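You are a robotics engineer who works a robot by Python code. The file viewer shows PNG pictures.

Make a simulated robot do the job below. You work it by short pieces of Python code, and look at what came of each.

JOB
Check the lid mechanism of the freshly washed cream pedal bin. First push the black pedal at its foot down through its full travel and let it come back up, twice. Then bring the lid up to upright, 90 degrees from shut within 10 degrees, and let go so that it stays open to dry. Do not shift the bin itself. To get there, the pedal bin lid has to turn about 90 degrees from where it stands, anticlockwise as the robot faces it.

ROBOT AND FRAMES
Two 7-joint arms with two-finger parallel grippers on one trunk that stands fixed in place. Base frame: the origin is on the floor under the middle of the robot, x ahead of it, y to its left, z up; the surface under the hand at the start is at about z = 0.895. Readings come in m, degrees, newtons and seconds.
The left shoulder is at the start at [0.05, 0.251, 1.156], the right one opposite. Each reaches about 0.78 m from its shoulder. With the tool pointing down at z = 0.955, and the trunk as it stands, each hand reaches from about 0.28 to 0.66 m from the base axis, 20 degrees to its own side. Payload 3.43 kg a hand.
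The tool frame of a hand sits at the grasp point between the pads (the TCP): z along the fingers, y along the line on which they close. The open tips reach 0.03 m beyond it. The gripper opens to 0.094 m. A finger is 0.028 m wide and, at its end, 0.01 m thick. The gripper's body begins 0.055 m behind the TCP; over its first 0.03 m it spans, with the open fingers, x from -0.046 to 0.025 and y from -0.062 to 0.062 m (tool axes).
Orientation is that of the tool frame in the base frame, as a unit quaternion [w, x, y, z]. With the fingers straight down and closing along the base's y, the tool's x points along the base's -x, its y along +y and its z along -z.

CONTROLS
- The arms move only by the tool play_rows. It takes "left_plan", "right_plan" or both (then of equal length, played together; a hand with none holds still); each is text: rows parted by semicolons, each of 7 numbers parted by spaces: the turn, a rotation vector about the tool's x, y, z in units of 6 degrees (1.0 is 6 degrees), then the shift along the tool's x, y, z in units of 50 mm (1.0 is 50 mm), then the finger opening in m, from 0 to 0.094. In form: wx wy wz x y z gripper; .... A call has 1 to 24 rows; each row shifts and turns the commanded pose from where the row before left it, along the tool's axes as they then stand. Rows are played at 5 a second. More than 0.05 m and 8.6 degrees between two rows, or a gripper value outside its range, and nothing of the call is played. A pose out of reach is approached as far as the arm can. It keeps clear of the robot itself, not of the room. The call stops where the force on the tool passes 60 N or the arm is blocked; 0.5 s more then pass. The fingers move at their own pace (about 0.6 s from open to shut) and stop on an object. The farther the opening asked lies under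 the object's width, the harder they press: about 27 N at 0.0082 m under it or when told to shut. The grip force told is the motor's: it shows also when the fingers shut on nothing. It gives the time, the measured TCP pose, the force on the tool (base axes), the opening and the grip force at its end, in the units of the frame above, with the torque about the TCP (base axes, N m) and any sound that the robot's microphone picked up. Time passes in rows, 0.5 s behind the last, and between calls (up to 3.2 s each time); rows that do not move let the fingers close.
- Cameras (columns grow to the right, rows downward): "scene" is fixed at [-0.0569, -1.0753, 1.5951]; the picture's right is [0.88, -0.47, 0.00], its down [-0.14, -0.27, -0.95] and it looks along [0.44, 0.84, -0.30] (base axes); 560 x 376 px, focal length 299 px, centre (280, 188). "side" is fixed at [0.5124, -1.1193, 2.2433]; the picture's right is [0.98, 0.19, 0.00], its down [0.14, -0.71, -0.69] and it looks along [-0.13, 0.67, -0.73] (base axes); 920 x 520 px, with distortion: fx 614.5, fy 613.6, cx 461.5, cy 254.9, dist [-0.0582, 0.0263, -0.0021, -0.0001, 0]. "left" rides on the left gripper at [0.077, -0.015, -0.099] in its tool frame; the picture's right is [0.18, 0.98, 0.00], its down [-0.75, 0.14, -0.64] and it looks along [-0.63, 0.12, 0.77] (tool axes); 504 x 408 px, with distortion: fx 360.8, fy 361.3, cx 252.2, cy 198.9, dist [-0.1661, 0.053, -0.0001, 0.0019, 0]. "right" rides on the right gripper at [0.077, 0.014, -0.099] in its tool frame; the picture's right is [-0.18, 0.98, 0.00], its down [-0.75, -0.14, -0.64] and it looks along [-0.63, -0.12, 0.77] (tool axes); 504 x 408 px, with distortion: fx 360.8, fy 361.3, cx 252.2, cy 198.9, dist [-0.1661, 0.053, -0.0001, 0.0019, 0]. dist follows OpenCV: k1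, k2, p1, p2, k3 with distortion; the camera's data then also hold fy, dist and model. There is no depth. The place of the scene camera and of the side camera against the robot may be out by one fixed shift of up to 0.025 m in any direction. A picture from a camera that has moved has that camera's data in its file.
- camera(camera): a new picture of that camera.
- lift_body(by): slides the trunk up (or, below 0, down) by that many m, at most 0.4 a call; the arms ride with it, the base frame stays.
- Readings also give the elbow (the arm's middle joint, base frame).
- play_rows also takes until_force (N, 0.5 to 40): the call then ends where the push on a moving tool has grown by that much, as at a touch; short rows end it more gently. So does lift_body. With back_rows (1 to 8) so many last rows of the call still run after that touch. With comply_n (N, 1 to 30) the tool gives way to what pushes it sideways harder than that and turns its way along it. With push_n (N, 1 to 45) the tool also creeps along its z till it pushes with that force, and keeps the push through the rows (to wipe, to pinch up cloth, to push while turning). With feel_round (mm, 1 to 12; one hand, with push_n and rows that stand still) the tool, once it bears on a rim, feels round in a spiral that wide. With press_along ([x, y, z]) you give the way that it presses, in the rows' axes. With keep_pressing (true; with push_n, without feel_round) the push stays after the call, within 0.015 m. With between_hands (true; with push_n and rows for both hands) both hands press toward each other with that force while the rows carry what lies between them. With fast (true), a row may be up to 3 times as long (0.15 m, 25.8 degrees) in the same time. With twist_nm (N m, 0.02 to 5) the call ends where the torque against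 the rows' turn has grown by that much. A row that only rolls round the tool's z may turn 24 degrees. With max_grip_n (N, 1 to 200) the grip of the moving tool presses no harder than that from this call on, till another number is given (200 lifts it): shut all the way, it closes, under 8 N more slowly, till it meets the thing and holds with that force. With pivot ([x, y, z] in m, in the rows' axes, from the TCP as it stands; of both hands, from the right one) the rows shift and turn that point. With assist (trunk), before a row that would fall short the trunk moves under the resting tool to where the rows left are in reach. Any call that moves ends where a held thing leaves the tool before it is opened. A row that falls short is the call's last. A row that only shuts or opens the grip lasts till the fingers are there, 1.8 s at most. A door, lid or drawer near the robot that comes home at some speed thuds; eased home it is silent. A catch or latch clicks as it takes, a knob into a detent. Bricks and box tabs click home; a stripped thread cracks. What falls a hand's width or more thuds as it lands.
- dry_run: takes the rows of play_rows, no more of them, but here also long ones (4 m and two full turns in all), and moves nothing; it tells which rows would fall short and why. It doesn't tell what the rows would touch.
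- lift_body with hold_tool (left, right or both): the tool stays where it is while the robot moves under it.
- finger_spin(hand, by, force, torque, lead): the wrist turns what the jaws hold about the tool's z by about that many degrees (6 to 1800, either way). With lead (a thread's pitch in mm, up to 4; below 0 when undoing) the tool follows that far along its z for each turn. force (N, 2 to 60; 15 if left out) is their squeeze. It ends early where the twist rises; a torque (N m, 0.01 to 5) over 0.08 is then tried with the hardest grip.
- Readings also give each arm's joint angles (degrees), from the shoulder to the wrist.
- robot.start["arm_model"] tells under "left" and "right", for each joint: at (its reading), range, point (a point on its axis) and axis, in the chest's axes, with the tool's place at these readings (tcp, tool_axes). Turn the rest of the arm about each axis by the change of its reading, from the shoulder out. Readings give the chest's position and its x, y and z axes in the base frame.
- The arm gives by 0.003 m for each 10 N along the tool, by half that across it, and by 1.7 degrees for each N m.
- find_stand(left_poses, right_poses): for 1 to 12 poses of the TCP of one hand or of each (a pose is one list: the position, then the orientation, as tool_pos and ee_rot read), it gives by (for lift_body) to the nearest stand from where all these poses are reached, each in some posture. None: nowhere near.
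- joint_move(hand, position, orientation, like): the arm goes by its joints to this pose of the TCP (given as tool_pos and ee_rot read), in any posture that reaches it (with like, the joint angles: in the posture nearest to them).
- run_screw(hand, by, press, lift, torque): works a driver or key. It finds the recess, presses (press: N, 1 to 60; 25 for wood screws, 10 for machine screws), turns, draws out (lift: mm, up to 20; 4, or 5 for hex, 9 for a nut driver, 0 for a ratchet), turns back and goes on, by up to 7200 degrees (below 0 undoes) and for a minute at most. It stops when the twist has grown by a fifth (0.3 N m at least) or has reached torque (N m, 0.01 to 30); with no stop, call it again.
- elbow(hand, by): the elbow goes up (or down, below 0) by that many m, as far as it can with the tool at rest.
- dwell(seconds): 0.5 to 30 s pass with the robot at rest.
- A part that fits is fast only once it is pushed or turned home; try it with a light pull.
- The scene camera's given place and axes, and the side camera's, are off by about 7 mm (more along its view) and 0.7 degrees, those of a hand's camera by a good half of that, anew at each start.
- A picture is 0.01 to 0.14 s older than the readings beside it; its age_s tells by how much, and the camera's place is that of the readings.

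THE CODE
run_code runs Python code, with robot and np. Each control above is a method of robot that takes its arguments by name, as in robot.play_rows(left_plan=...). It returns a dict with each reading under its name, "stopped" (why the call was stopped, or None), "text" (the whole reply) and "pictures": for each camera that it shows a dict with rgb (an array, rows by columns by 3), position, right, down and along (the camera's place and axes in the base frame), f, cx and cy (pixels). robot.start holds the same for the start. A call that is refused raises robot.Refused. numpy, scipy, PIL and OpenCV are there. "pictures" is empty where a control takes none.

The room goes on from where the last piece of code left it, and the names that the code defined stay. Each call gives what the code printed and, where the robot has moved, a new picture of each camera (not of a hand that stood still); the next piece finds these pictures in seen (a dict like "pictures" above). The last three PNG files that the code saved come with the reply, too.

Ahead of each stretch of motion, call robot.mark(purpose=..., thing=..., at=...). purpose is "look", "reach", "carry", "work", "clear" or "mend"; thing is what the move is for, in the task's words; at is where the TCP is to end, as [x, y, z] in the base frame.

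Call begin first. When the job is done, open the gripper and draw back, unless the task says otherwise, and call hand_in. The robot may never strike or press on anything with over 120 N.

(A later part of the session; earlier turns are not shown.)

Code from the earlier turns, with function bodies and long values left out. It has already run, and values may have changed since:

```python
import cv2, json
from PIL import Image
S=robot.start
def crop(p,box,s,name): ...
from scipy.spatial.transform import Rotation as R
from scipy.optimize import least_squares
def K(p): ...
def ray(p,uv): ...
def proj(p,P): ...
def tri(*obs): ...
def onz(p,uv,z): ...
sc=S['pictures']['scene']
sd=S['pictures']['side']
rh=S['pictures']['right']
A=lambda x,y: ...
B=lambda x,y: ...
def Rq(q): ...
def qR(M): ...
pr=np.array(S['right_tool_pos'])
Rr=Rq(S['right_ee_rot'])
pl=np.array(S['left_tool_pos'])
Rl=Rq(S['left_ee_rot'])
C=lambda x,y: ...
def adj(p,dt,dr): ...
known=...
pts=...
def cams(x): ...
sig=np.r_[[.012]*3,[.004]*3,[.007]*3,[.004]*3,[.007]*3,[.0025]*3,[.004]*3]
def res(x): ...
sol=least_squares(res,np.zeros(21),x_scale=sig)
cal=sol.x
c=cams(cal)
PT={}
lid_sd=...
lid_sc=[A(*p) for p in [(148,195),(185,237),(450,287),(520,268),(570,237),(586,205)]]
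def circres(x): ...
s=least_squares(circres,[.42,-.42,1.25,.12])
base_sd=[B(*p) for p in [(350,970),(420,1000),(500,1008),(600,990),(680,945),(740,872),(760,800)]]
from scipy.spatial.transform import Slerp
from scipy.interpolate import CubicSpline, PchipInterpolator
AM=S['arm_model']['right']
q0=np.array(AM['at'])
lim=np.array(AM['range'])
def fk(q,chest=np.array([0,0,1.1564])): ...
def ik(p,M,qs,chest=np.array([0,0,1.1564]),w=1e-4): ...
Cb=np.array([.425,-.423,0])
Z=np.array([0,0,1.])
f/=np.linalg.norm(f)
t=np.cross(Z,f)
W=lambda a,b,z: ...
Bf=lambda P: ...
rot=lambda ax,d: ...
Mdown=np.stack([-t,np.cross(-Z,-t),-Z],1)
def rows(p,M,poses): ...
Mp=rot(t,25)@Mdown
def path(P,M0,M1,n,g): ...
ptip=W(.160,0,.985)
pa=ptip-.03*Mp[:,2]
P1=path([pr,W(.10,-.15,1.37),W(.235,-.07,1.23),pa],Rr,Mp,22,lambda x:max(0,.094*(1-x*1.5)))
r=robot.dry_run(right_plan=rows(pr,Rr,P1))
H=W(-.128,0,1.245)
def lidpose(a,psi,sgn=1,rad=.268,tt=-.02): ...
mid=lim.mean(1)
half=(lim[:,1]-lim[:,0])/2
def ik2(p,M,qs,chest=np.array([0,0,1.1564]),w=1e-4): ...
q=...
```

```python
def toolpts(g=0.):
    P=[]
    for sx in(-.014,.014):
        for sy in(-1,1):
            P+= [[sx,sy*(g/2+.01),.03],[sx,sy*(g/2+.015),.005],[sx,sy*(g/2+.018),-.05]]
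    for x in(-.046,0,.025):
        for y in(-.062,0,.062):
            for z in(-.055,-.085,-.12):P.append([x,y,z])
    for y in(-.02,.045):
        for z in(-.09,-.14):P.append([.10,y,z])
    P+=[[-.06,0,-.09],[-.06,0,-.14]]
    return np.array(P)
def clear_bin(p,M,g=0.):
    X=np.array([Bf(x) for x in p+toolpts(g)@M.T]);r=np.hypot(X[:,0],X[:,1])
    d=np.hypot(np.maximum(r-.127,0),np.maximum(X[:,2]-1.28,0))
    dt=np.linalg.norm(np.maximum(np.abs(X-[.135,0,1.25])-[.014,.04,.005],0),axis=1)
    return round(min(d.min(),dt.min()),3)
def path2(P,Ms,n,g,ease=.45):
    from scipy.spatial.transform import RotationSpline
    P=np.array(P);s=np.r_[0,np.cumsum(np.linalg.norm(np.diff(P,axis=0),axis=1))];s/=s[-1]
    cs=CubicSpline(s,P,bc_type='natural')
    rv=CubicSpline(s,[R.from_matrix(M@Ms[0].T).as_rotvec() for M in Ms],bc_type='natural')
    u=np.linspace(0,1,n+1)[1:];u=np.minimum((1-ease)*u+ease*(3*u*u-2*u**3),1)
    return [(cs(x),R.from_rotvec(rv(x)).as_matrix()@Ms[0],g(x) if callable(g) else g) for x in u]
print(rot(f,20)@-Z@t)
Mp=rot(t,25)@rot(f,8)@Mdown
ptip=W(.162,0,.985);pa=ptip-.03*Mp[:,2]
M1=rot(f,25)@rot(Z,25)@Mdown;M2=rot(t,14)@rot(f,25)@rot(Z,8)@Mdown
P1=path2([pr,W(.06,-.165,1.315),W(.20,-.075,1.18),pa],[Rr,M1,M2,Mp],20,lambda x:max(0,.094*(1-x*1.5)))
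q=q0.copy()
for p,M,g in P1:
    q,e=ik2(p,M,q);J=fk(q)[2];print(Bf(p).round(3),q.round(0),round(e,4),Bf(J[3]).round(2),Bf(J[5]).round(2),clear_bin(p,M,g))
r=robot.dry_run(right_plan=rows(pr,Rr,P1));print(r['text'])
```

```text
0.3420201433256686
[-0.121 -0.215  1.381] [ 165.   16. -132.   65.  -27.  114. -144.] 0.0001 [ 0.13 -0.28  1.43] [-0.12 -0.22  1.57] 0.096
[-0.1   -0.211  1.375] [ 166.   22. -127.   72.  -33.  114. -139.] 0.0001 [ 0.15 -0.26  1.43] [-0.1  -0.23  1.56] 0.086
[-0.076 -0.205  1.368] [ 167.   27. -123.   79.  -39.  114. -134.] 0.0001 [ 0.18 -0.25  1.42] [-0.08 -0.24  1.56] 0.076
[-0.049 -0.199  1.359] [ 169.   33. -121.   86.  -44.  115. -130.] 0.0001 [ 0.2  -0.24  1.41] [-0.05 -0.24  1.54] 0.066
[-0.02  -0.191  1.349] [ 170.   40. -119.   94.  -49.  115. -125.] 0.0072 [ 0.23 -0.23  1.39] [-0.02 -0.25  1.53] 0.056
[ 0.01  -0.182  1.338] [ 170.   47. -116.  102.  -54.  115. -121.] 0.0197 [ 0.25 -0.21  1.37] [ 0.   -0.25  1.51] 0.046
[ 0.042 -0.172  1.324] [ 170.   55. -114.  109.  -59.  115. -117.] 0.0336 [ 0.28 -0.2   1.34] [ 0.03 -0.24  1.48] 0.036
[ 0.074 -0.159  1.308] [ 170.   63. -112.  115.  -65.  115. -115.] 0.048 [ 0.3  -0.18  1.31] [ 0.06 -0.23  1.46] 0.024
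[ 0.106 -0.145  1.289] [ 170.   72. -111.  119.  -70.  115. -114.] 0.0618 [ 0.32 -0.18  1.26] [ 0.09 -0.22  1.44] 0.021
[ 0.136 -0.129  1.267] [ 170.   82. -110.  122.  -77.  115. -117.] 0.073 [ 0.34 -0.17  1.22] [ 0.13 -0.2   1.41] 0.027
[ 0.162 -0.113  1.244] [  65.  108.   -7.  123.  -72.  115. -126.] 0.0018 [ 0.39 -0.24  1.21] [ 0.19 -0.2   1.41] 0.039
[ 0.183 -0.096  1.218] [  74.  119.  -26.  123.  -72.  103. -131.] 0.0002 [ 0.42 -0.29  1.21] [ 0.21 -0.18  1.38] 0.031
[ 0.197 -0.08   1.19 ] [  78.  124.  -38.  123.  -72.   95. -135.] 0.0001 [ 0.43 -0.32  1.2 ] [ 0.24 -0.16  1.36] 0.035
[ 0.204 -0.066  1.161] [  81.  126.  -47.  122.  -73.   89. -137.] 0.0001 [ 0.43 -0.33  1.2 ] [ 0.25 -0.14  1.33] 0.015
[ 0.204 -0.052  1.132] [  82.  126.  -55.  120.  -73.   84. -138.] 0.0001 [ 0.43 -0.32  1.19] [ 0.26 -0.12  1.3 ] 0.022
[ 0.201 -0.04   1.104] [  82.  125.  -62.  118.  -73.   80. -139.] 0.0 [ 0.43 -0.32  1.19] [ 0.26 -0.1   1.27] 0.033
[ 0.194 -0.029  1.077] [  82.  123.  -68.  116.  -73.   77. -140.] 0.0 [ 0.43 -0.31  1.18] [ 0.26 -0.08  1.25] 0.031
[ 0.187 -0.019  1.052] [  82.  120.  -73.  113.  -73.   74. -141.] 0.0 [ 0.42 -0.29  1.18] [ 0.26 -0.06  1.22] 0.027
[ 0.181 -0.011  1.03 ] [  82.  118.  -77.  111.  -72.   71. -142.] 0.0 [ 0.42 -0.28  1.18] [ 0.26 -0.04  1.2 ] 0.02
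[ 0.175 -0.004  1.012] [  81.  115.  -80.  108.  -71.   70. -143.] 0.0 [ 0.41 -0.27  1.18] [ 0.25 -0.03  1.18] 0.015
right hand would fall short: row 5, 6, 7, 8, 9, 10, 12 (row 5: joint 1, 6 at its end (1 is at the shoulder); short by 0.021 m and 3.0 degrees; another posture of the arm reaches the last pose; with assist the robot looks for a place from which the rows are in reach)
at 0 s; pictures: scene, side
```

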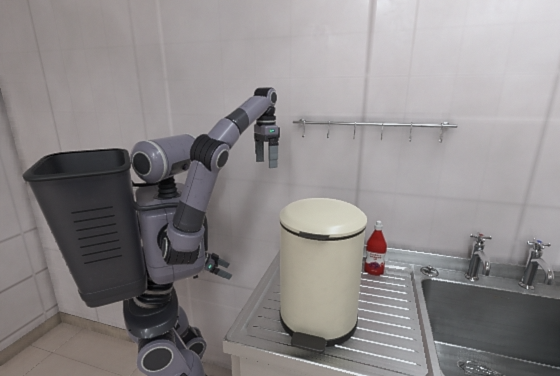

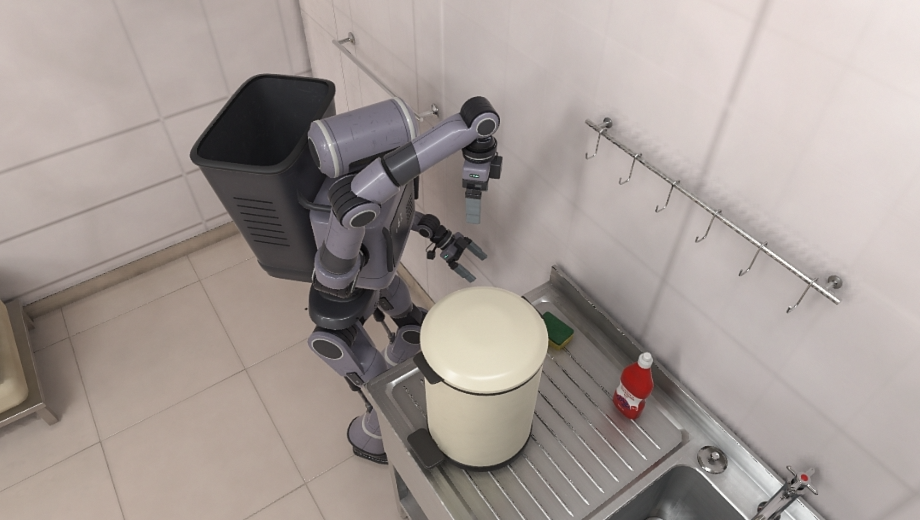

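```python
Mp=rot(t,28)@rot(f,10)@Mdown
ptip=W(.172,-.005,.99);pa=ptip-.03*Mp[:,2]
qe,e=ik2(pa,Mp,np.array([55,100,-50,108,-65,65,-140.]));print(qe,e)
def clr(p,M,g=0.):
    X=p+toolpts(g)@M.T-Cb;X=np.stack([X@f,X@t,X[:,2]],1);r=np.hypot(X[:,0],X[:,1])
    a=r-.127;b=X[:,2]-1.28
    d=np.hypot(np.maximum(a,0),np.maximum(b,0))+np.minimum(np.maximum(a,b),0)
    dt=np.linalg.norm(np.maximum(np.abs(X-[.135,0,1.25])-[.014,.04,.005],0),axis=1)
    return min(d.min(),dt.min())
gf=lambda x:max(0,.094*(1-x*1.6))
def qpath(x,u): return q0*(1-u)+qe*u+x[:7]*u*(1-u)*(1-u)*4+x[7:]*u*u*(1-u)*4
U=np.linspace(0,1,19)
def cost(x):
    Q=np.array([qpath(x,u) for u in U]);F=[fk(q) for q in Q]
    P=np.array([a[0] for a in F]);r=list(np.diff(P,axis=0).ravel())
    for a,b in zip(F[:-1],F[1:]): r+=list(.15*R.from_matrix(a[1].T@b[1]).as_rotvec())
    r+=list((np.diff(Q,axis=0)*.0012).ravel())
    for u,q,a in zip(U,Q,F):
        r.append(5*max(0,(.055 if u<.8 else .055-(u-.8)*.16)-clr(a[0],a[1],gf(u))))
        r.append(.02*max(0,q[5]-max(103,115.2-u*70)))
    return np.array(r)
s=least_squares(cost,np.zeros(14),max_nfev=40);xq=s.x
u=np.linspace(0,1,23)[1:];u=.6*u+.4*(3*u*u-2*u**3)
P1=[(*fk(qpath(xq,v))[:2],gf(v)) for v in u];P1[-1]=(pa,Mp,0)
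pp,MM=pr,Rr
for v,(p,M,g) in zip(u,P1):
    print(Bf(p).round(3),qpath(xq,v).round(0),round(clr(p,M,g),3),np.round([M[:,2]@f,M[:,2]@t],2),round(np.linalg.norm(p-pp),3),round(np.degrees(R.from_matrix(MM.T@M).magnitude()),1));pp,MM=p,M
r=robot.dry_run(right_plan=rows(pr,Rr,P1));print(r['text'])
```

```text
[  63.3777  121.7657  -72.2606  109.4437  -58.6427   57.61   -151.5342] 0.00021426131844065878
[-0.125 -0.221  1.377] [ 166.   16. -135.   66.  -23.  112. -143.] 0.097 [-0.03 -0.  ] 0.016 3.4
[-0.109 -0.226  1.367] [ 167.   23. -130.   74.  -26.  109. -136.] 0.09 [-0.07 -0.  ] 0.02 3.1
[-0.089 -0.232  1.358] [ 168.   30. -124.   82.  -29.  107. -129.] 0.086 [-0.13 -0.  ] 0.023 3.4
[-0.067 -0.237  1.348] [ 169.   39. -119.   90.  -32.  104. -124.] 0.083 [-0.2 -0. ] 0.025 4.2
[-0.043 -0.24   1.338] [ 169.   47. -113.   98.  -35.  103. -119.] 0.081 [-0.28  0.  ] 0.026 4.9
[-0.018 -0.239  1.326] [ 168.   57. -107.  105.  -38.  102. -115.] 0.078 [-0.37  0.  ] 0.027 5.5
[ 0.006 -0.234  1.312] [ 166.   66. -102.  112.  -41.  102. -113.] 0.074 [-0.46  0.  ] 0.029 5.6
[ 0.029 -0.225  1.295] [ 164.   76.  -97.  117.  -43.  102. -112.] 0.065 [-0.54  0.  ] 0.03 5.5
[ 0.05  -0.213  1.276] [ 160.   85.  -92.  121.  -45.  102. -112.] 0.054 [-0.61  0.01] 0.031 5.0
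[ 0.07  -0.201  1.254] [ 156.   94.  -87.  124.  -47.  103. -114.] 0.055 [-0.66  0.01] 0.032 4.5
[ 0.088 -0.189  1.231] [ 150.  102.  -83.  126.  -48.  103. -117.] 0.056 [-0.69  0.02] 0.032 4.1
[ 0.106 -0.177  1.208] [ 144.  109.  -80.  127.  -50.  103. -120.] 0.055 [-0.7   0.03] 0.031 3.8
[ 0.123 -0.167  1.186] [ 137.  115.  -77.  128.  -51.  102. -124.] 0.055 [-0.7   0.03] 0.029 3.8
[ 0.138 -0.158  1.167] [ 129.  121.  -74.  127.  -52.  101. -128.] 0.055 [-0.69  0.04] 0.027 3.7
[ 0.153 -0.147  1.15 ] [ 121.  124.  -73.  126.  -53.   98. -133.] 0.055 [-0.68  0.05] 0.024 3.6
[ 0.165 -0.134  1.136] [ 113.  127.  -71.  124.  -54.   95. -137.] 0.055 [-0.65  0.06] 0.023 3.5
[ 0.174 -0.117  1.122] [ 104.  129.  -71.  122.  -54.   90. -141.] 0.052 [-0.63  0.07] 0.024 3.3
[ 0.181 -0.097  1.107] [  95.  129.  -70.  119.  -55.   85. -144.] 0.047 [-0.6   0.09] 0.026 3.2
[ 0.185 -0.074  1.09 ] [  86.  128.  -70.  117.  -56.   78. -147.] 0.042 [-0.56  0.11] 0.029 3.1
[ 0.186 -0.051  1.068] [  78.  126.  -71.  114.  -57.   72. -149.] 0.038 [-0.53  0.13] 0.032 2.9
[ 0.186 -0.029  1.043] [  70.  124.  -72.  112.  -58.   65. -151.] 0.035 [-0.49  0.15] 0.033 2.7
[ 0.186 -0.01   1.016] [  63.  122.  -72.  109.  -59.   58. -152.] 0.031 [-0.46  0.17] 0.033 2.3
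every row is in reach
at 0 s; pictures: scene, side
```

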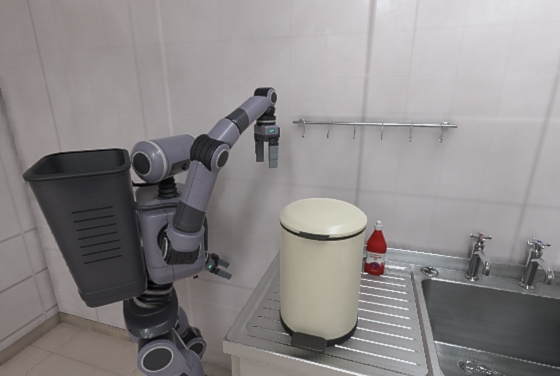

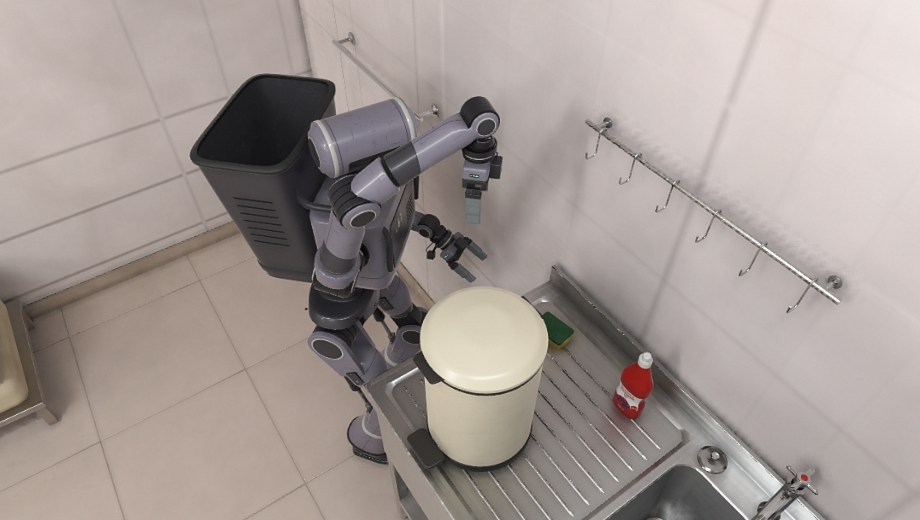

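```python
robot.mark(purpose='reach',thing='black pedal',at=[float(v) for v in pa])
r=robot.play_rows(right_plan=rows(pr,Rr,P1));print(r['text'])
def st(r):
    p=np.array(r['right_tool_pos']);M=Rq(r['right_ee_rot']);F=np.array(r['right_ft_force'])
    print('t',r['time'],'tip',Bf(p+.03*M[:,2]),'F(f,t,z)',np.round([F@f,F@t,F[2]],1),'g',r['right_grip_width'],r['stopped']);return p,M
p,M=st(r);print(p-pa,np.degrees(R.from_matrix(M@Mp.T).as_rotvec()))
```

```text
time: 4.9
left_tool_pos: [0.3018, 0.2034, 0.7569]
left_ee_rot: [0.447, 0.092, 0.888, -0.047]
left_ft_force: [-0.5, 0.1, 0.5]
left_torque: [-0.01, 0.0, 0.02]
left_grip_width: 0.094
left_grasp_force: 0.1
left_joint angles: [-40.3, 9.0, -8.8, 125.2, 0.3, -30.6, 1.0]
left_elbow: [-0.1257, 0.2924, 0.9178]
right_tool_pos: [0.2846, -0.5505, 1.0167]
right_ee_rot: [0.17, 0.384, 0.887, 0.192]
right_ft_force: [-0.8, 0.5, -0.3]
right_torque: [-0.02, -0.01, -0.01]
right_grip_width: 0.0001
right_grasp_force: 21.4
right_joint angles: [116.7, 119.8, -98.9, 109.1, -80.9, 83.4, -142.4]
right_elbow: [-0.065, -0.5168, 1.0958]
right joints allow a turn about the tool's z of: [320.0, -30.0]
trunk travel left (down, up): [-0.372, 0.06]
chest position: [0.0, 0.0007, 1.1564]
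chest axes: [[1.0, 0.0, 0.0001], [0.0, 1.0, -0.0001], [-0.0001, 0.0001, 1.0]]
t 4.9 tip [ 0.1754 -0.0058  0.9906] F(f,t,z) [ 0.2 -0.9 -0.3] g 0.0001 None
[-0.003  -0.0019  0.0006] [ 0.0399 -0.1172  0.1109]
at 5 s; pictures: scene, right, side
```

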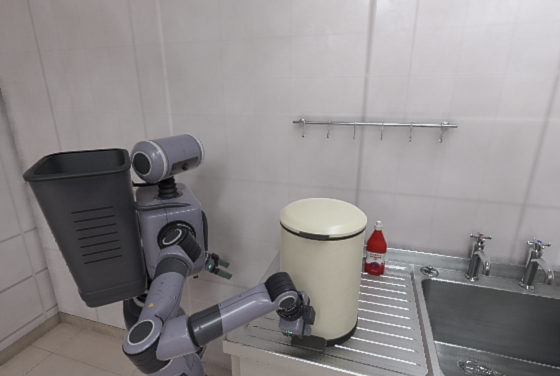

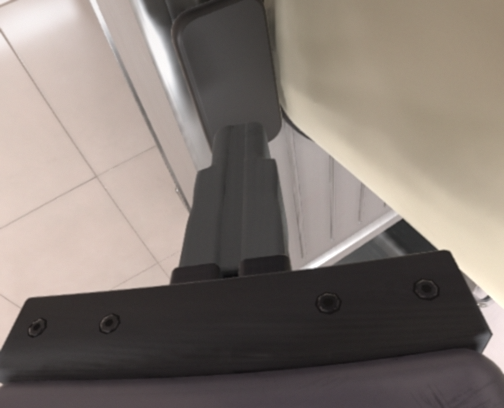

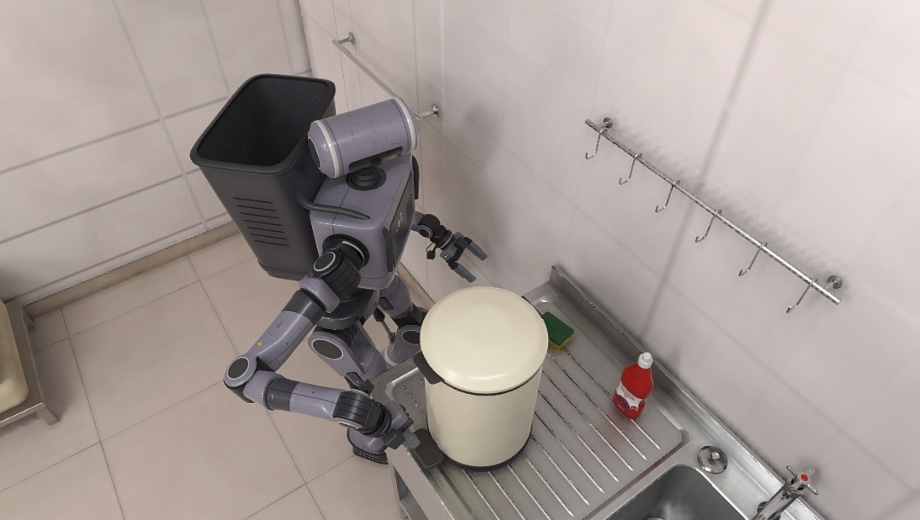

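```python
V1={k:dict(v) for k,v in seen.items()}
def overlay(p,Ps,box,s,name,col=(255,0,0)):
    im=np.array(Image.fromarray(p['rgb']).crop(box).resize(((box[2]-box[0])*s,(box[3]-box[1])*s),Image.BICUBIC))
    for uv in (proj(p,np.array(Ps)) if len(Ps) else []):
        cv2.circle(im,(int((uv[0]+.5-box[0])*s),int((uv[1]+.5-box[1])*s)),3,col,-1)
    Image.fromarray(im).save(name)
def cs_(V): 
    a=dict(c['sc']);a['rgb']=V['scene']['rgb'];b=dict(c['sd']);b['rgb']=V['side']['rgb'];return a,b
ped=[PT[k] for k in('pFL','pFR','pBL','pBR')];print([Bf(x) for x in ped])
tips=[p+M@[sx,sy,.03] for sx in(-.014,.014) for sy in(-.01,.01)]
h=dict(V1['right']);h['rgb']=(255*(h['rgb']/255.)**.7).astype(np.uint8)
overlay(h,ped+tips+[W(.158,0,.934)],(100,0,400,300),3,'a.png')
a_,b_=cs_(V1)
overlay(a_,ped+tips,(260,290,360,370),9,'b.png');overlay(b_,ped+tips,(360,390,470,490),9,'c.png')
print(V1['right']['position'],p+M@[.077,.014,-.099])
```

```text
[array([ 0.1738, -0.0439,  0.9331]), array([0.1743, 0.0459, 0.9372]), array([ 0.1265, -0.0465,  0.9332]), array([0.1265, 0.0457, 0.9346])]
[ 0.2    -0.5043  1.0975] [ 0.1989 -0.505   1.0974]
at 5 s; pictures: a.png, b.png, c.png
```

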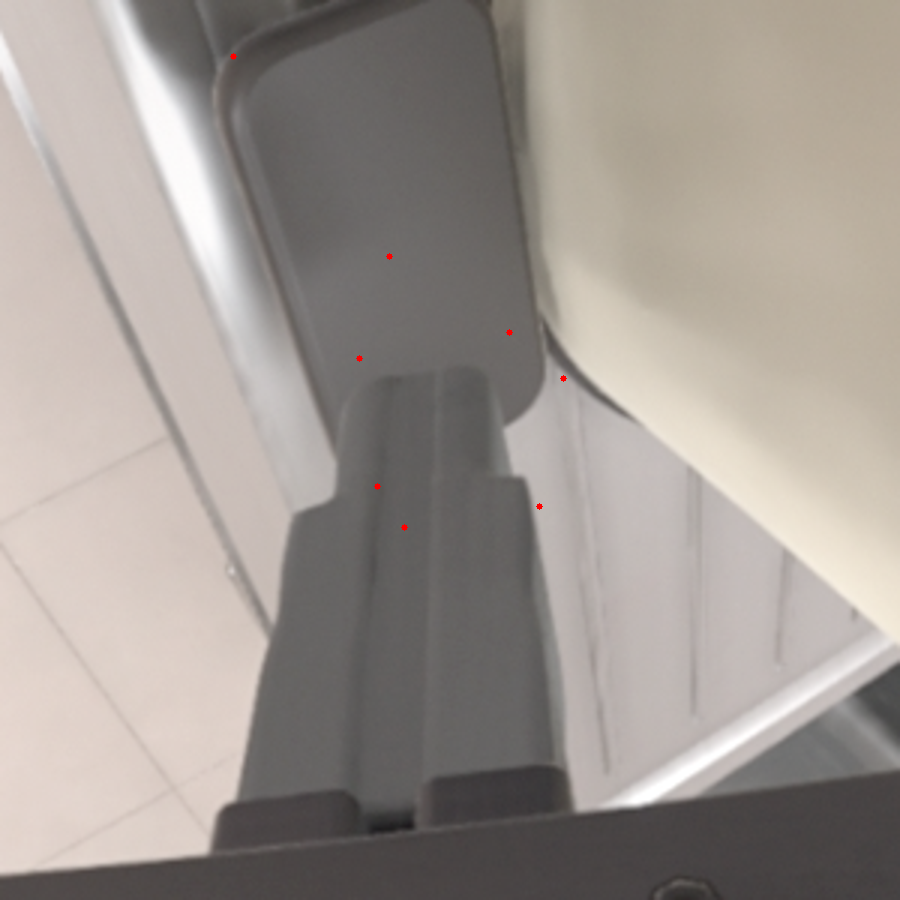

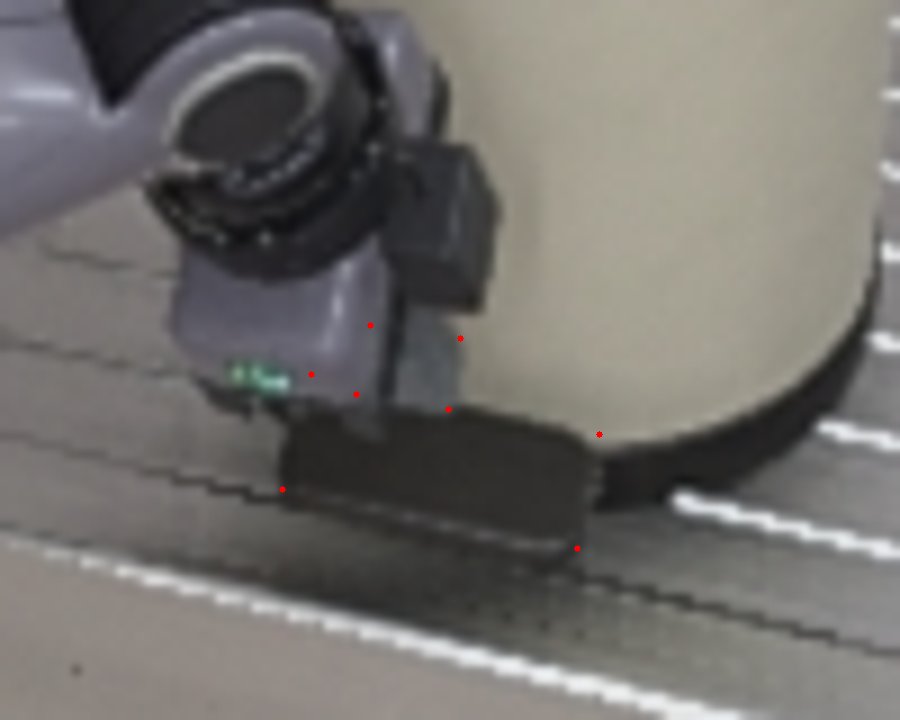

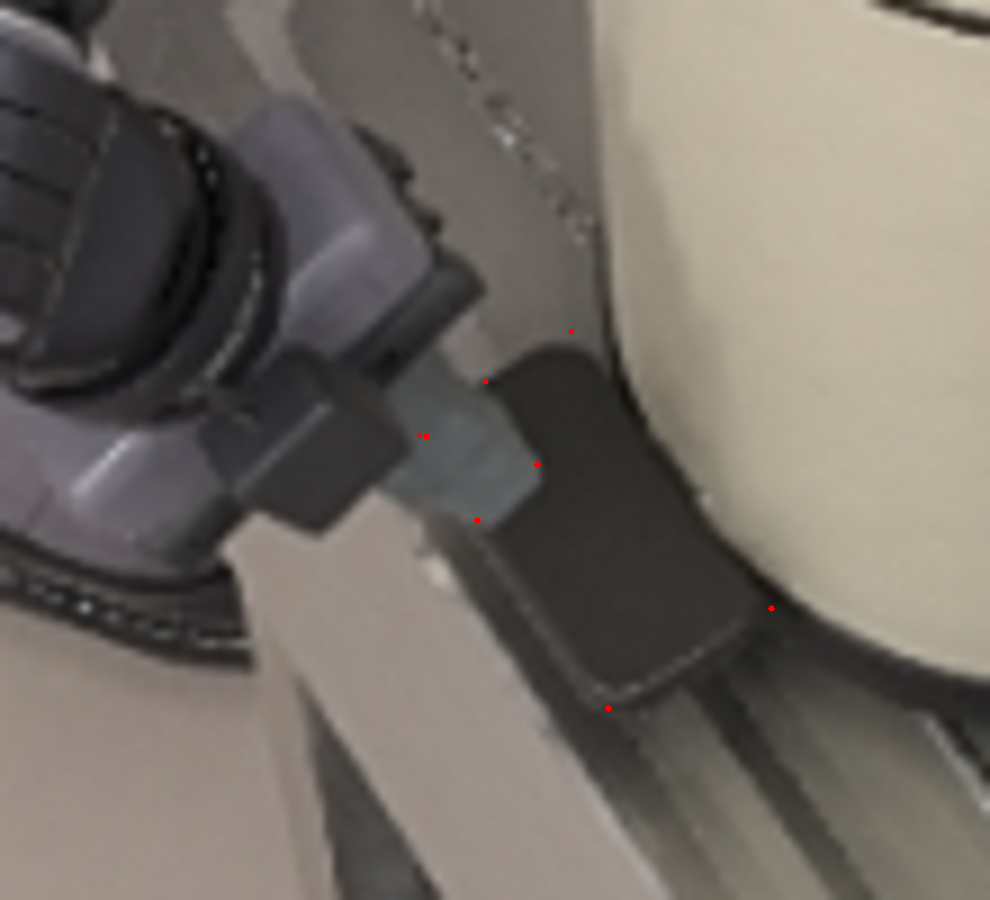

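```python
def line(p0,p1,M,n,g): return [(p0+(p1-p0)*(i+1)/n,M,g) for i in range(n)]
pcur=p+np.array([.001,.0007,0])
pb=W(.151,.006,.950)-.03*Mp[:,2]
robot.mark(purpose='reach',thing='black pedal',at=[float(v) for v in pb])
r=robot.play_rows(right_plan=rows(pcur,Mp,line(pcur,pb,Mp,3,0)));p,M=st(r)
pe=pb-.036*Z
robot.mark(purpose='work',thing='black pedal',at=[float(v) for v in pe])
r=robot.play_rows(right_plan=rows(pb,Mp,line(pb,pe,Mp,12,0)),until_force=14);p,M=st(r);print(r['text'])
```

```text
t 5.9 tip [0.1508 0.0059 0.9497] F(f,t,z) [-0.6 -0.3  0. ] g 0.0001 None
t 7.8 tip [0.1499 0.0074 0.9434] F(f,t,z) [ 1.  -2.6  5.2] g 0.0001 stopped in row 7 (right hand): the force on the tool changed by as much as was asked; the commanded pose now lies on the row's line, as far along as the tool got
time: 7.8
left_tool_pos: [0.3016, 0.2037, 0.7569]
left_ee_rot: [0.448, 0.092, 0.888, -0.047]
left_ft_force: [0.3, 0.4, 0.5]
left_torque: [-0.02, 0.02, -0.02]
left_grip_width: 0.094
left_grasp_force: 0.0
left_joint angles: [-40.3, 9.0, -8.7, 125.3, 0.3, -30.6, 1.0]
left_elbow: [-0.1285, 0.2955, 0.9166]
right_tool_pos: [0.3119, -0.5415, 0.9695]
right_ee_rot: [0.17, 0.384, 0.887, 0.192]
right_ft_force: [-2.5, 1.1, 5.2]
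right_torque: [0.12, 0.09, -0.01]
right_grip_width: 0.0001
right_grasp_force: 20.8
right_joint angles: [115.8, 117.2, -108.7, 108.5, -83.3, 72.9, -142.0]
right_elbow: [-0.0548, -0.5249, 1.0983]
right joints allow a turn about the tool's z of: [310.0, -30.0]
trunk travel left (down, up): [-0.372, 0.06]
chest position: [-0.0003, 0.0011, 1.1559]
chest axes: [[1.0, 0.0, 0.0005], [0.0, 1.0, -0.0006], [-0.0005, 0.0006, 1.0]]
stopped in row 7 (right hand): the force on the tool changed by as much as was asked; the commanded pose now lies on the row's line, as far along as the tool got
at 8 s; pictures: scene, right, side
```

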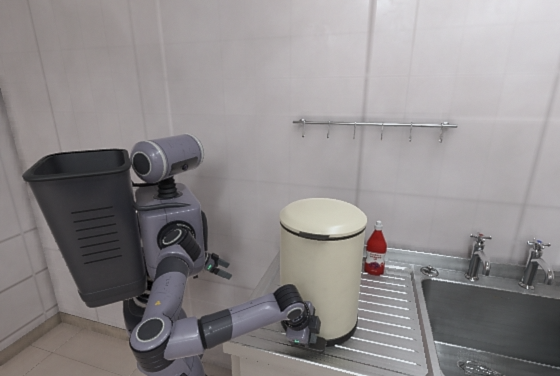

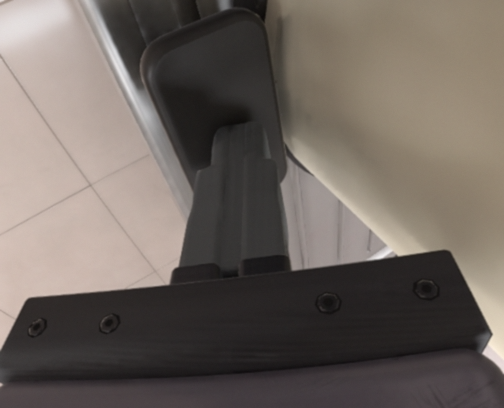

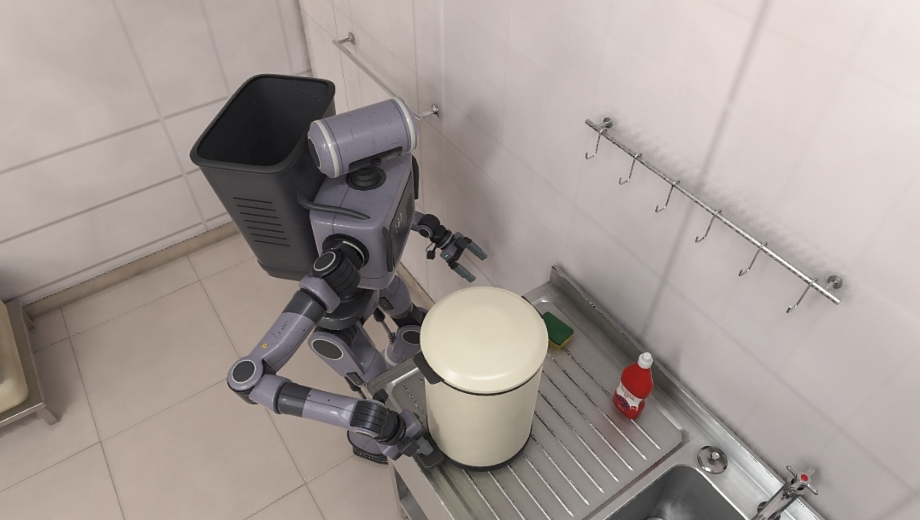

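```python
V2={k:dict(v) for k,v in seen.items()}
pe=p-.016*Z-.001*t
robot.mark(purpose='work',thing='black pedal',at=[float(v) for v in pe])
r=robot.play_rows(right_plan=rows(p,Mp,line(p,pe,Mp,8,0)),until_force=28);p,M=st(r);print(r['right_torque'],r['text'][-200:])
```

```text
t 9.8 tip [0.1498 0.0062 0.9341] F(f,t,z) [ 3.   0.8 13.5] g 0.0001 None
[0.05, 0.04, 0.05] out the tool's z of: [310.0, -30.0]
trunk travel left (down, up): [-0.372, 0.06]
chest position: [-0.0009, 0.0011, 1.1553]
chest axes: [[1.0, 0.0, 0.0008], [0.0, 1.0, -0.0008], [-0.0008, 0.0008, 1.0]]
at 10 s; pictures: scene, right, side
```

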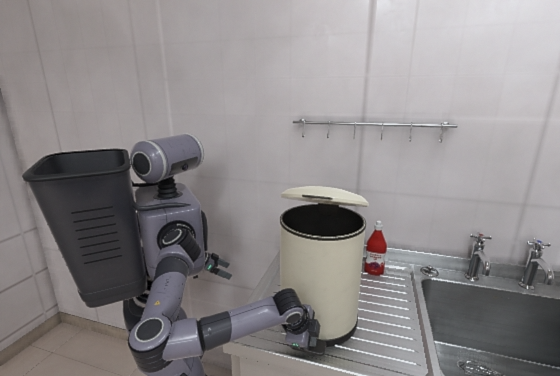

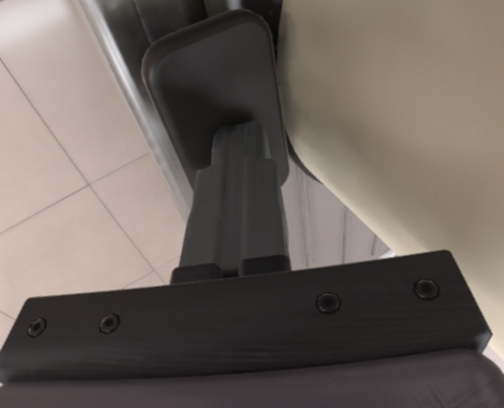

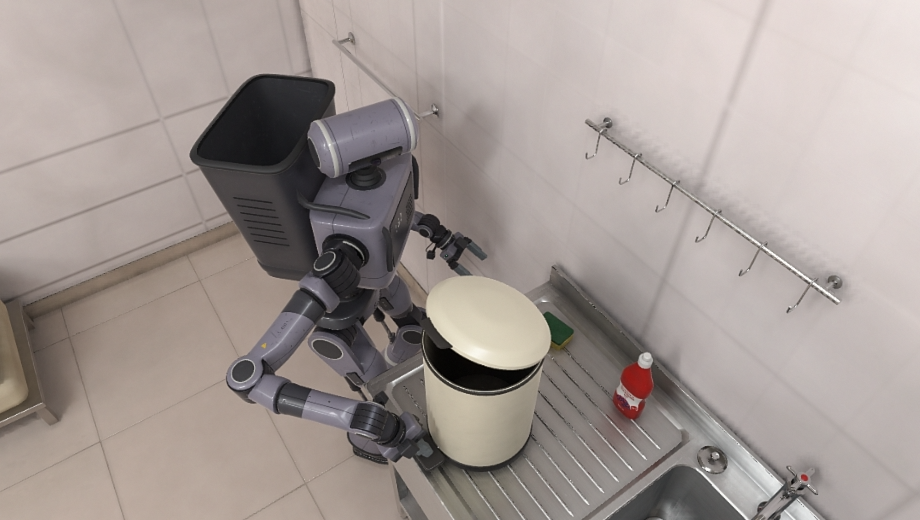

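```python
V3={k:dict(v) for k,v in seen.items()}
pe=p-.022*Z
robot.mark(purpose='work',thing='black pedal',at=[float(v) for v in pe])
r=robot.play_rows(right_plan=rows(p,Mp,line(p,pe,Mp,11,0)),until_force=13);p,M=st(r);print(r['right_torque'],r['text'][-300:])
```

```text
t 13.1 tip [0.1485 0.0066 0.9178] F(f,t,z) [ 0.6 -0.8  5.5] g 0.0001 stopped in row 11 (right hand): the force on the tool changed by as much as was asked; the commanded pose now lies on the row's line, as far along as the tool got
[0.06, 0.02, -0.04] .06]
chest position: [-0.0005, 0.0008, 1.1551]
chest axes: [[1.0, 0.0, 0.0003], [0.0, 1.0, -0.0004], [-0.0003, 0.0004, 1.0]]
heard: click
stopped in row 11 (right hand): the force on the tool changed by as much as was asked; the commanded pose now lies on the row's line, as far along as the tool got
at 13 s; pictures: scene, right, side
```

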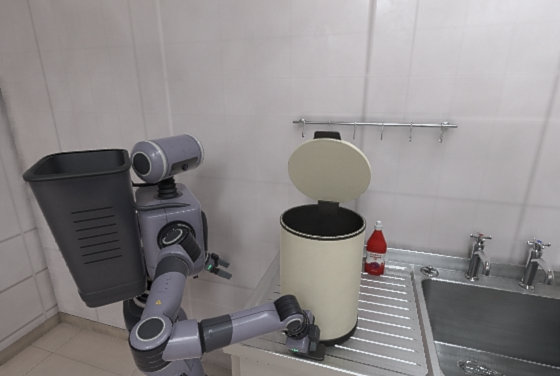

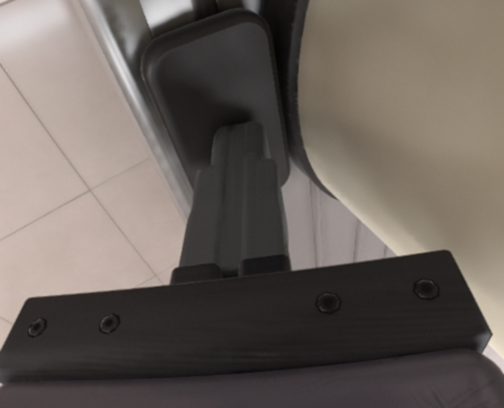

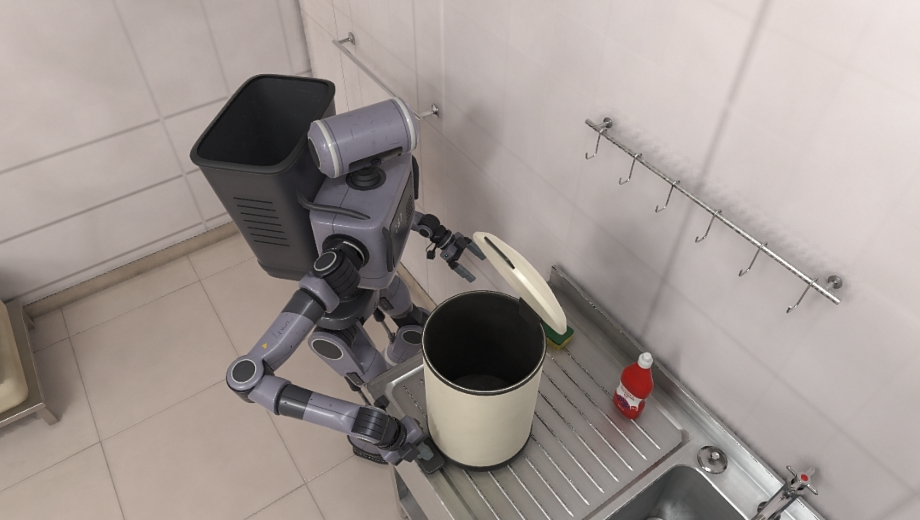

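```python
V4={k:dict(v) for k,v in seen.items()};pbot=p.copy()
crop(V4['scene'],(270,120,390,250),8,'a.png');crop(V4['side'],(410,220,590,400),6,'b.png');crop(V3['side'],(410,260,570,400),6,'c.png')
```

```text
at 13 s; pictures: a.png, b.png, c.png
```

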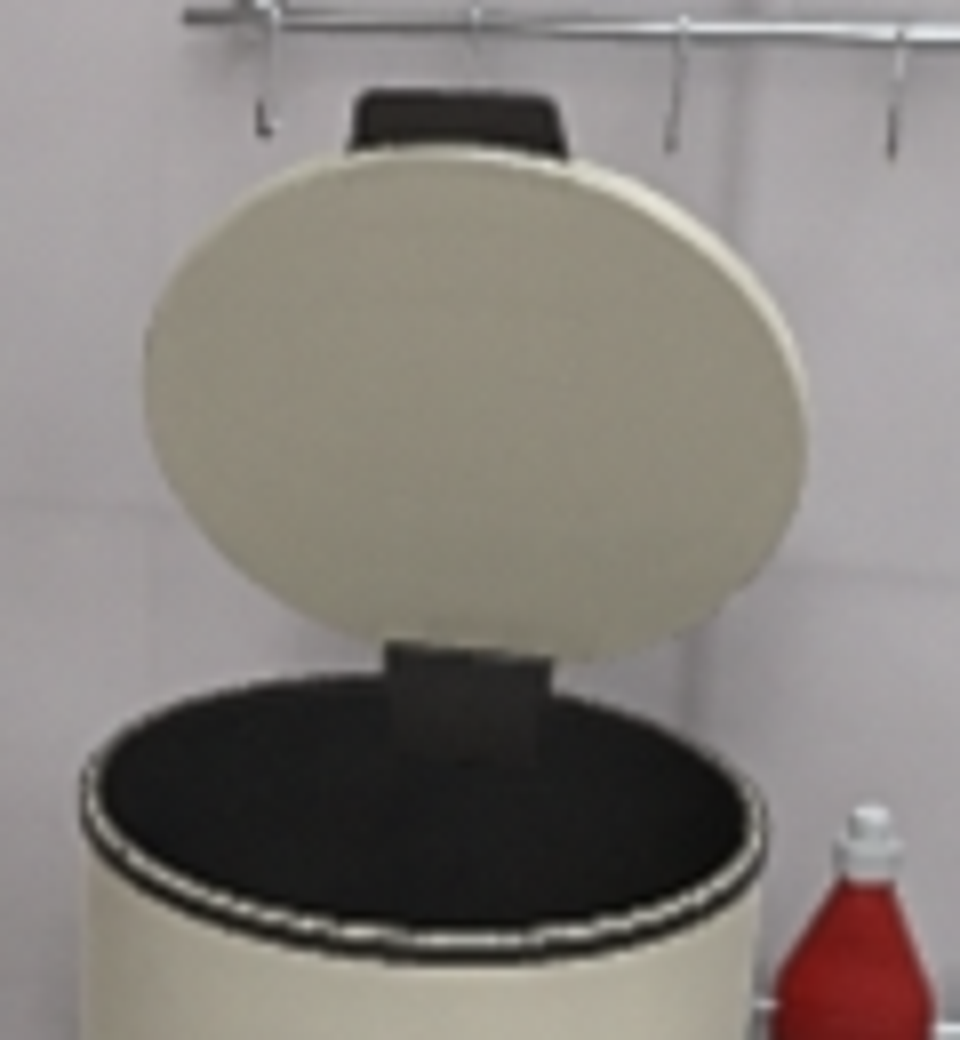

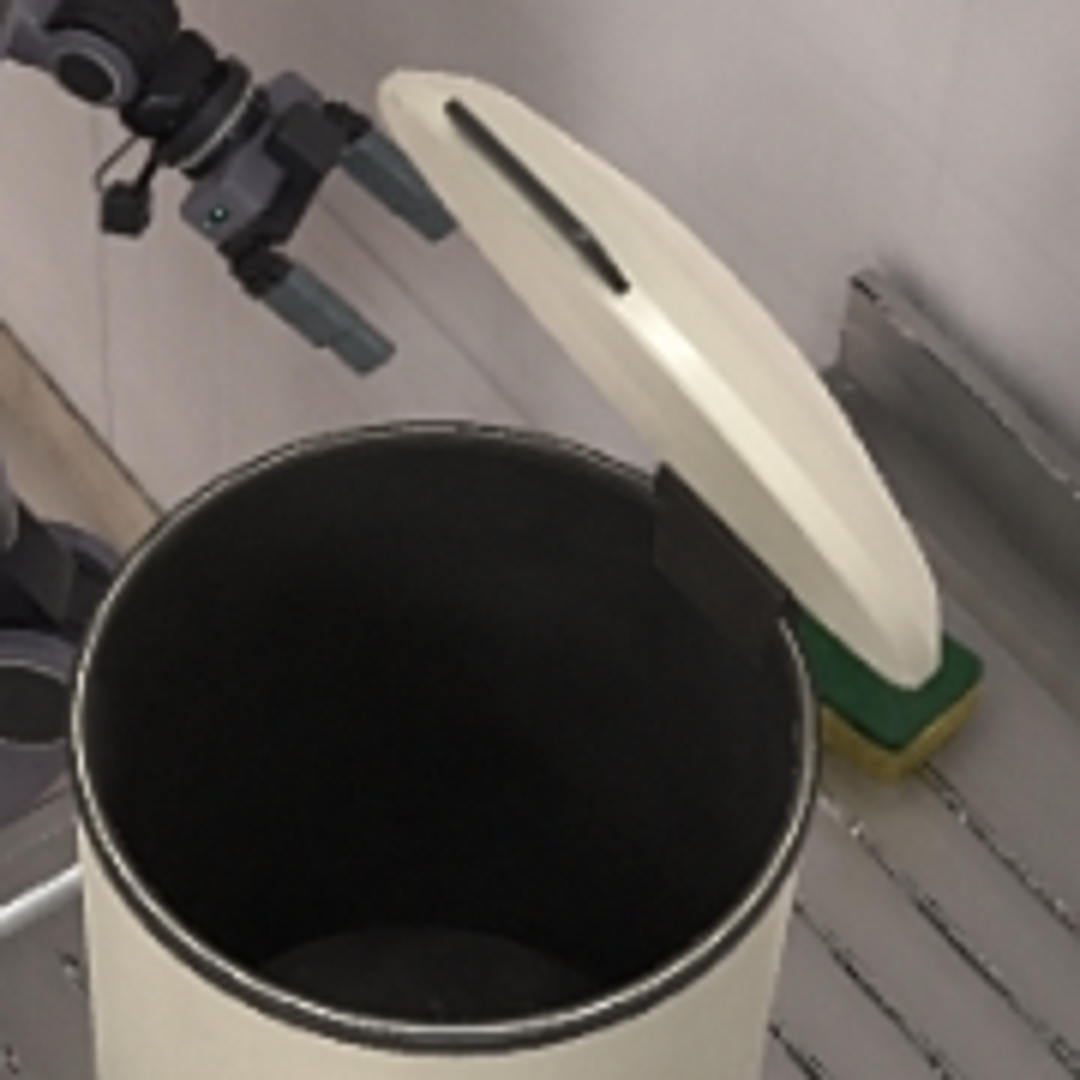

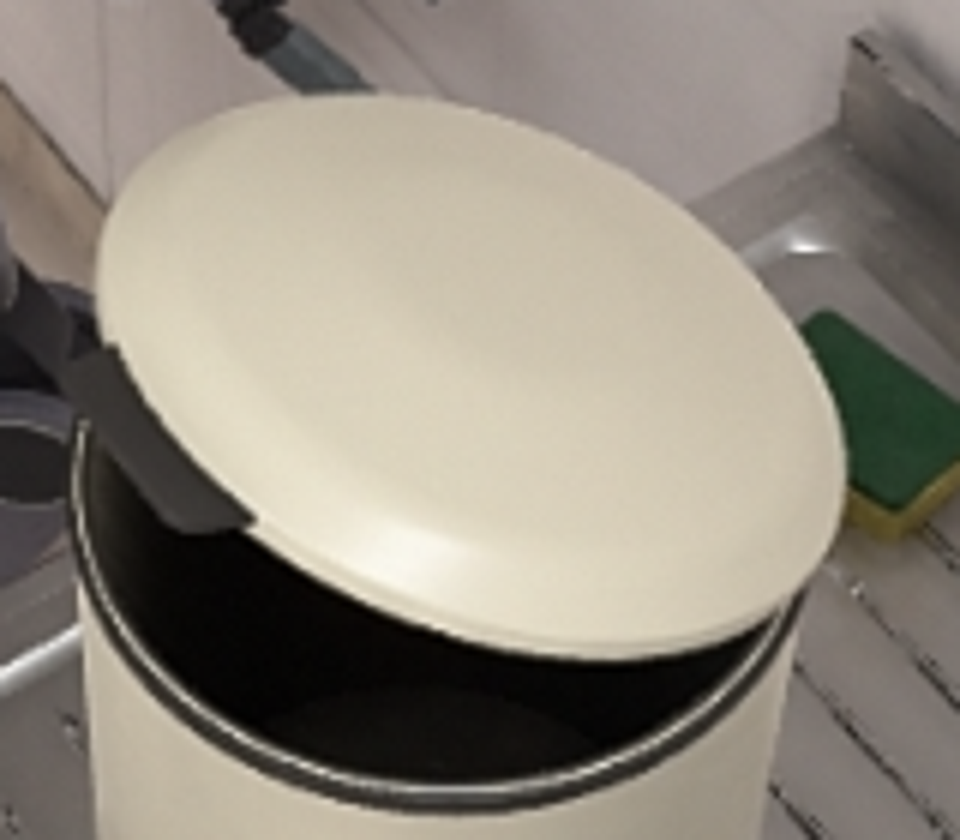

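```python
A2=lambda x,y:(270+x/8-.5,120+y/8-.5);B2=lambda x,y:(410+x/6-.5,220+y/6-.5)
for n,a,b in[('tFL',(362,90),(452,103)),('tFR',(555,97),(590,240)),('tBR',(572,160),(622,293)),('hL',(384,640),(662,462)),('hR',(553,660),(785,590))]:
    X,e=tri((c['sc'],A2(*a)),(c['sd'],B2(*b)));print(n,Bf(X),e)
pu=W(.151,.006,.957)-.03*Mp[:,2]
robot.mark(purpose='work',thing='black pedal',at=[float(v) for v in pu])
r=robot.play_rows(right_plan=rows(p,Mp,line(p,pu,Mp,12,0)));p,M=st(r);print(r['text'][-200:])
```

```text
tFL [-0.0149 -0.0308  1.4892] [0.0001, 0.0001]
tFR [-0.0145  0.0342  1.4893] [0.0003, 0.0003]
tBR [-0.023   0.0402  1.4673] [0.0004, 0.0004]
hL [-0.1157 -0.0323  1.2544] [0.0004, 0.0004]
hR [-0.115   0.0354  1.2538] [0.0017, 0.0017]
t 15.7 tip [0.1516 0.0067 0.9543] F(f,t,z) [-0.4  0.1  0.2] g 0.0001 None
l's z of: [310.0, -30.0]
trunk travel left (down, up): [-0.372, 0.06]
chest position: [0.0008, 0.0002, 1.1544]
chest axes: [[1.0, 0.0, -0.0001], [0.0, 1.0, -0.0001], [0.0001, 0.0001, 1.0]]
heard: thud
at 16 s; pictures: scene, right, side
```

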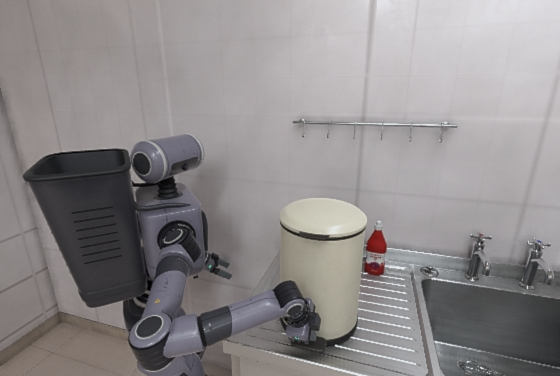

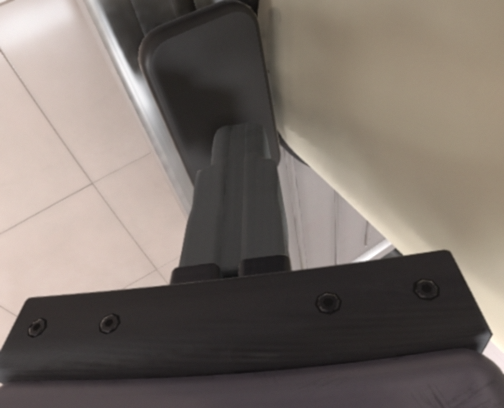

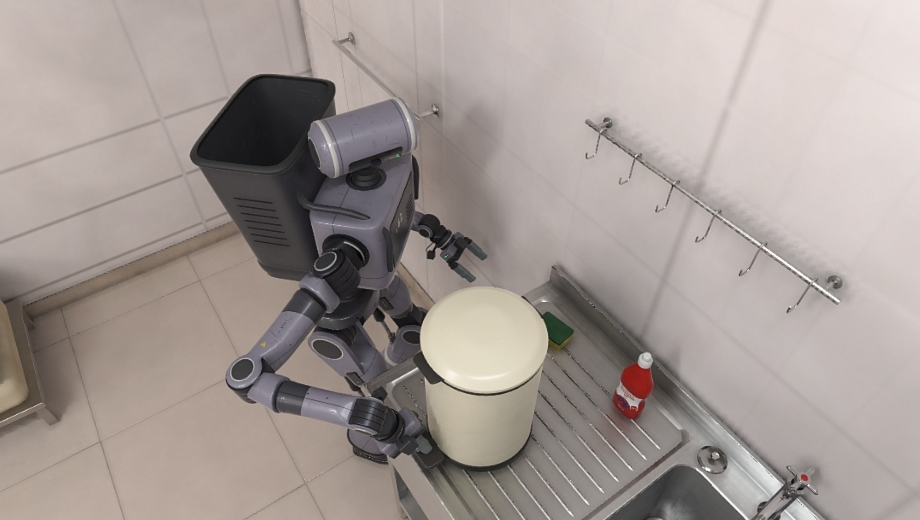

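```python
pe=W(.150,.006,.907)-.03*Mp[:,2]
robot.mark(purpose='work',thing='black pedal',at=[float(v) for v in pbot])
pm=p-.008*Z
r=robot.play_rows(right_plan=rows(p,Mp,line(p,pm,Mp,2,0)+line(pm,pe,Mp,17,0)),until_force=27);p,M=st(r);print(r['text'][-260:])
```

```text
t 19.8 tip [0.1512 0.0045 0.9153] F(f,t,z) [ 6.6  1.3 18.1] g 0.0001 None
6, -0.5253, 1.1007]
right joints allow a turn about the tool's z of: [320.0, -20.0]
trunk travel left (down, up): [-0.372, 0.06]
chest position: [-0.0011, 0.002, 1.1577]
chest axes: [[1.0, 0.0, 0.0016], [0.0, 1.0, -0.0012], [-0.0016, 0.0012, 1.0]]
heard: click
at 20 s; pictures: scene, right, side
```

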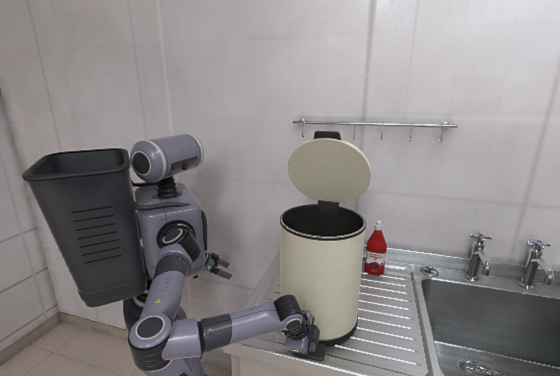

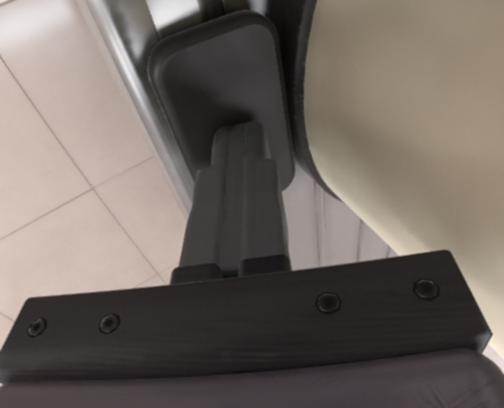

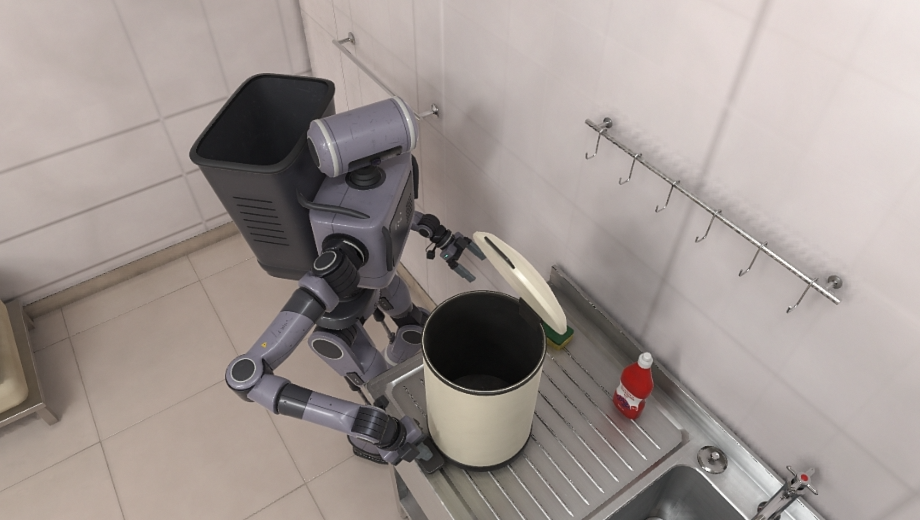

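```python
V5={k:dict(v) for k,v in seen.items()}
T=lambda z,a=.151:W(a,.006,z)-.03*Mp[:,2]
pu=T(.958,.153)
robot.mark(purpose='work',thing='black pedal',at=[float(v) for v in pu])
r=robot.play_rows(right_plan=rows(pe,Mp,line(pe,T(.930),Mp,8,0)+line(T(.930),T(.943),Mp,13,0)+line(T(.943),pu,Mp,3,0)));p,M=st(r);print(r['text'][-420:])
```

```text
t 24.9 tip [0.1515 0.0052 0.9577] F(f,t,z) [ 0.3 -0.1  0.3] g 0.0001 None
]
right_torque: [0.0, -0.01, -0.01]
right_grip_width: 0.0001
right_grasp_force: 20.9
right_joint angles: [113.3, 116.8, -104.6, 108.9, -81.9, 74.3, -141.2]
right_elbow: [-0.0515, -0.5253, 1.1039]
right joints allow a turn about the tool's z of: [310.0, -30.0]
trunk travel left (down, up): [-0.372, 0.06]
chest position: [-0.0, -0.0002, 1.1562]
chest axes: [[1.0, 0.0, 0.0], [0.0, 1.0, 0.0], [0.0, 0.0, 1.0]]
heard: thud
at 25 s; pictures: scene, right, side
```

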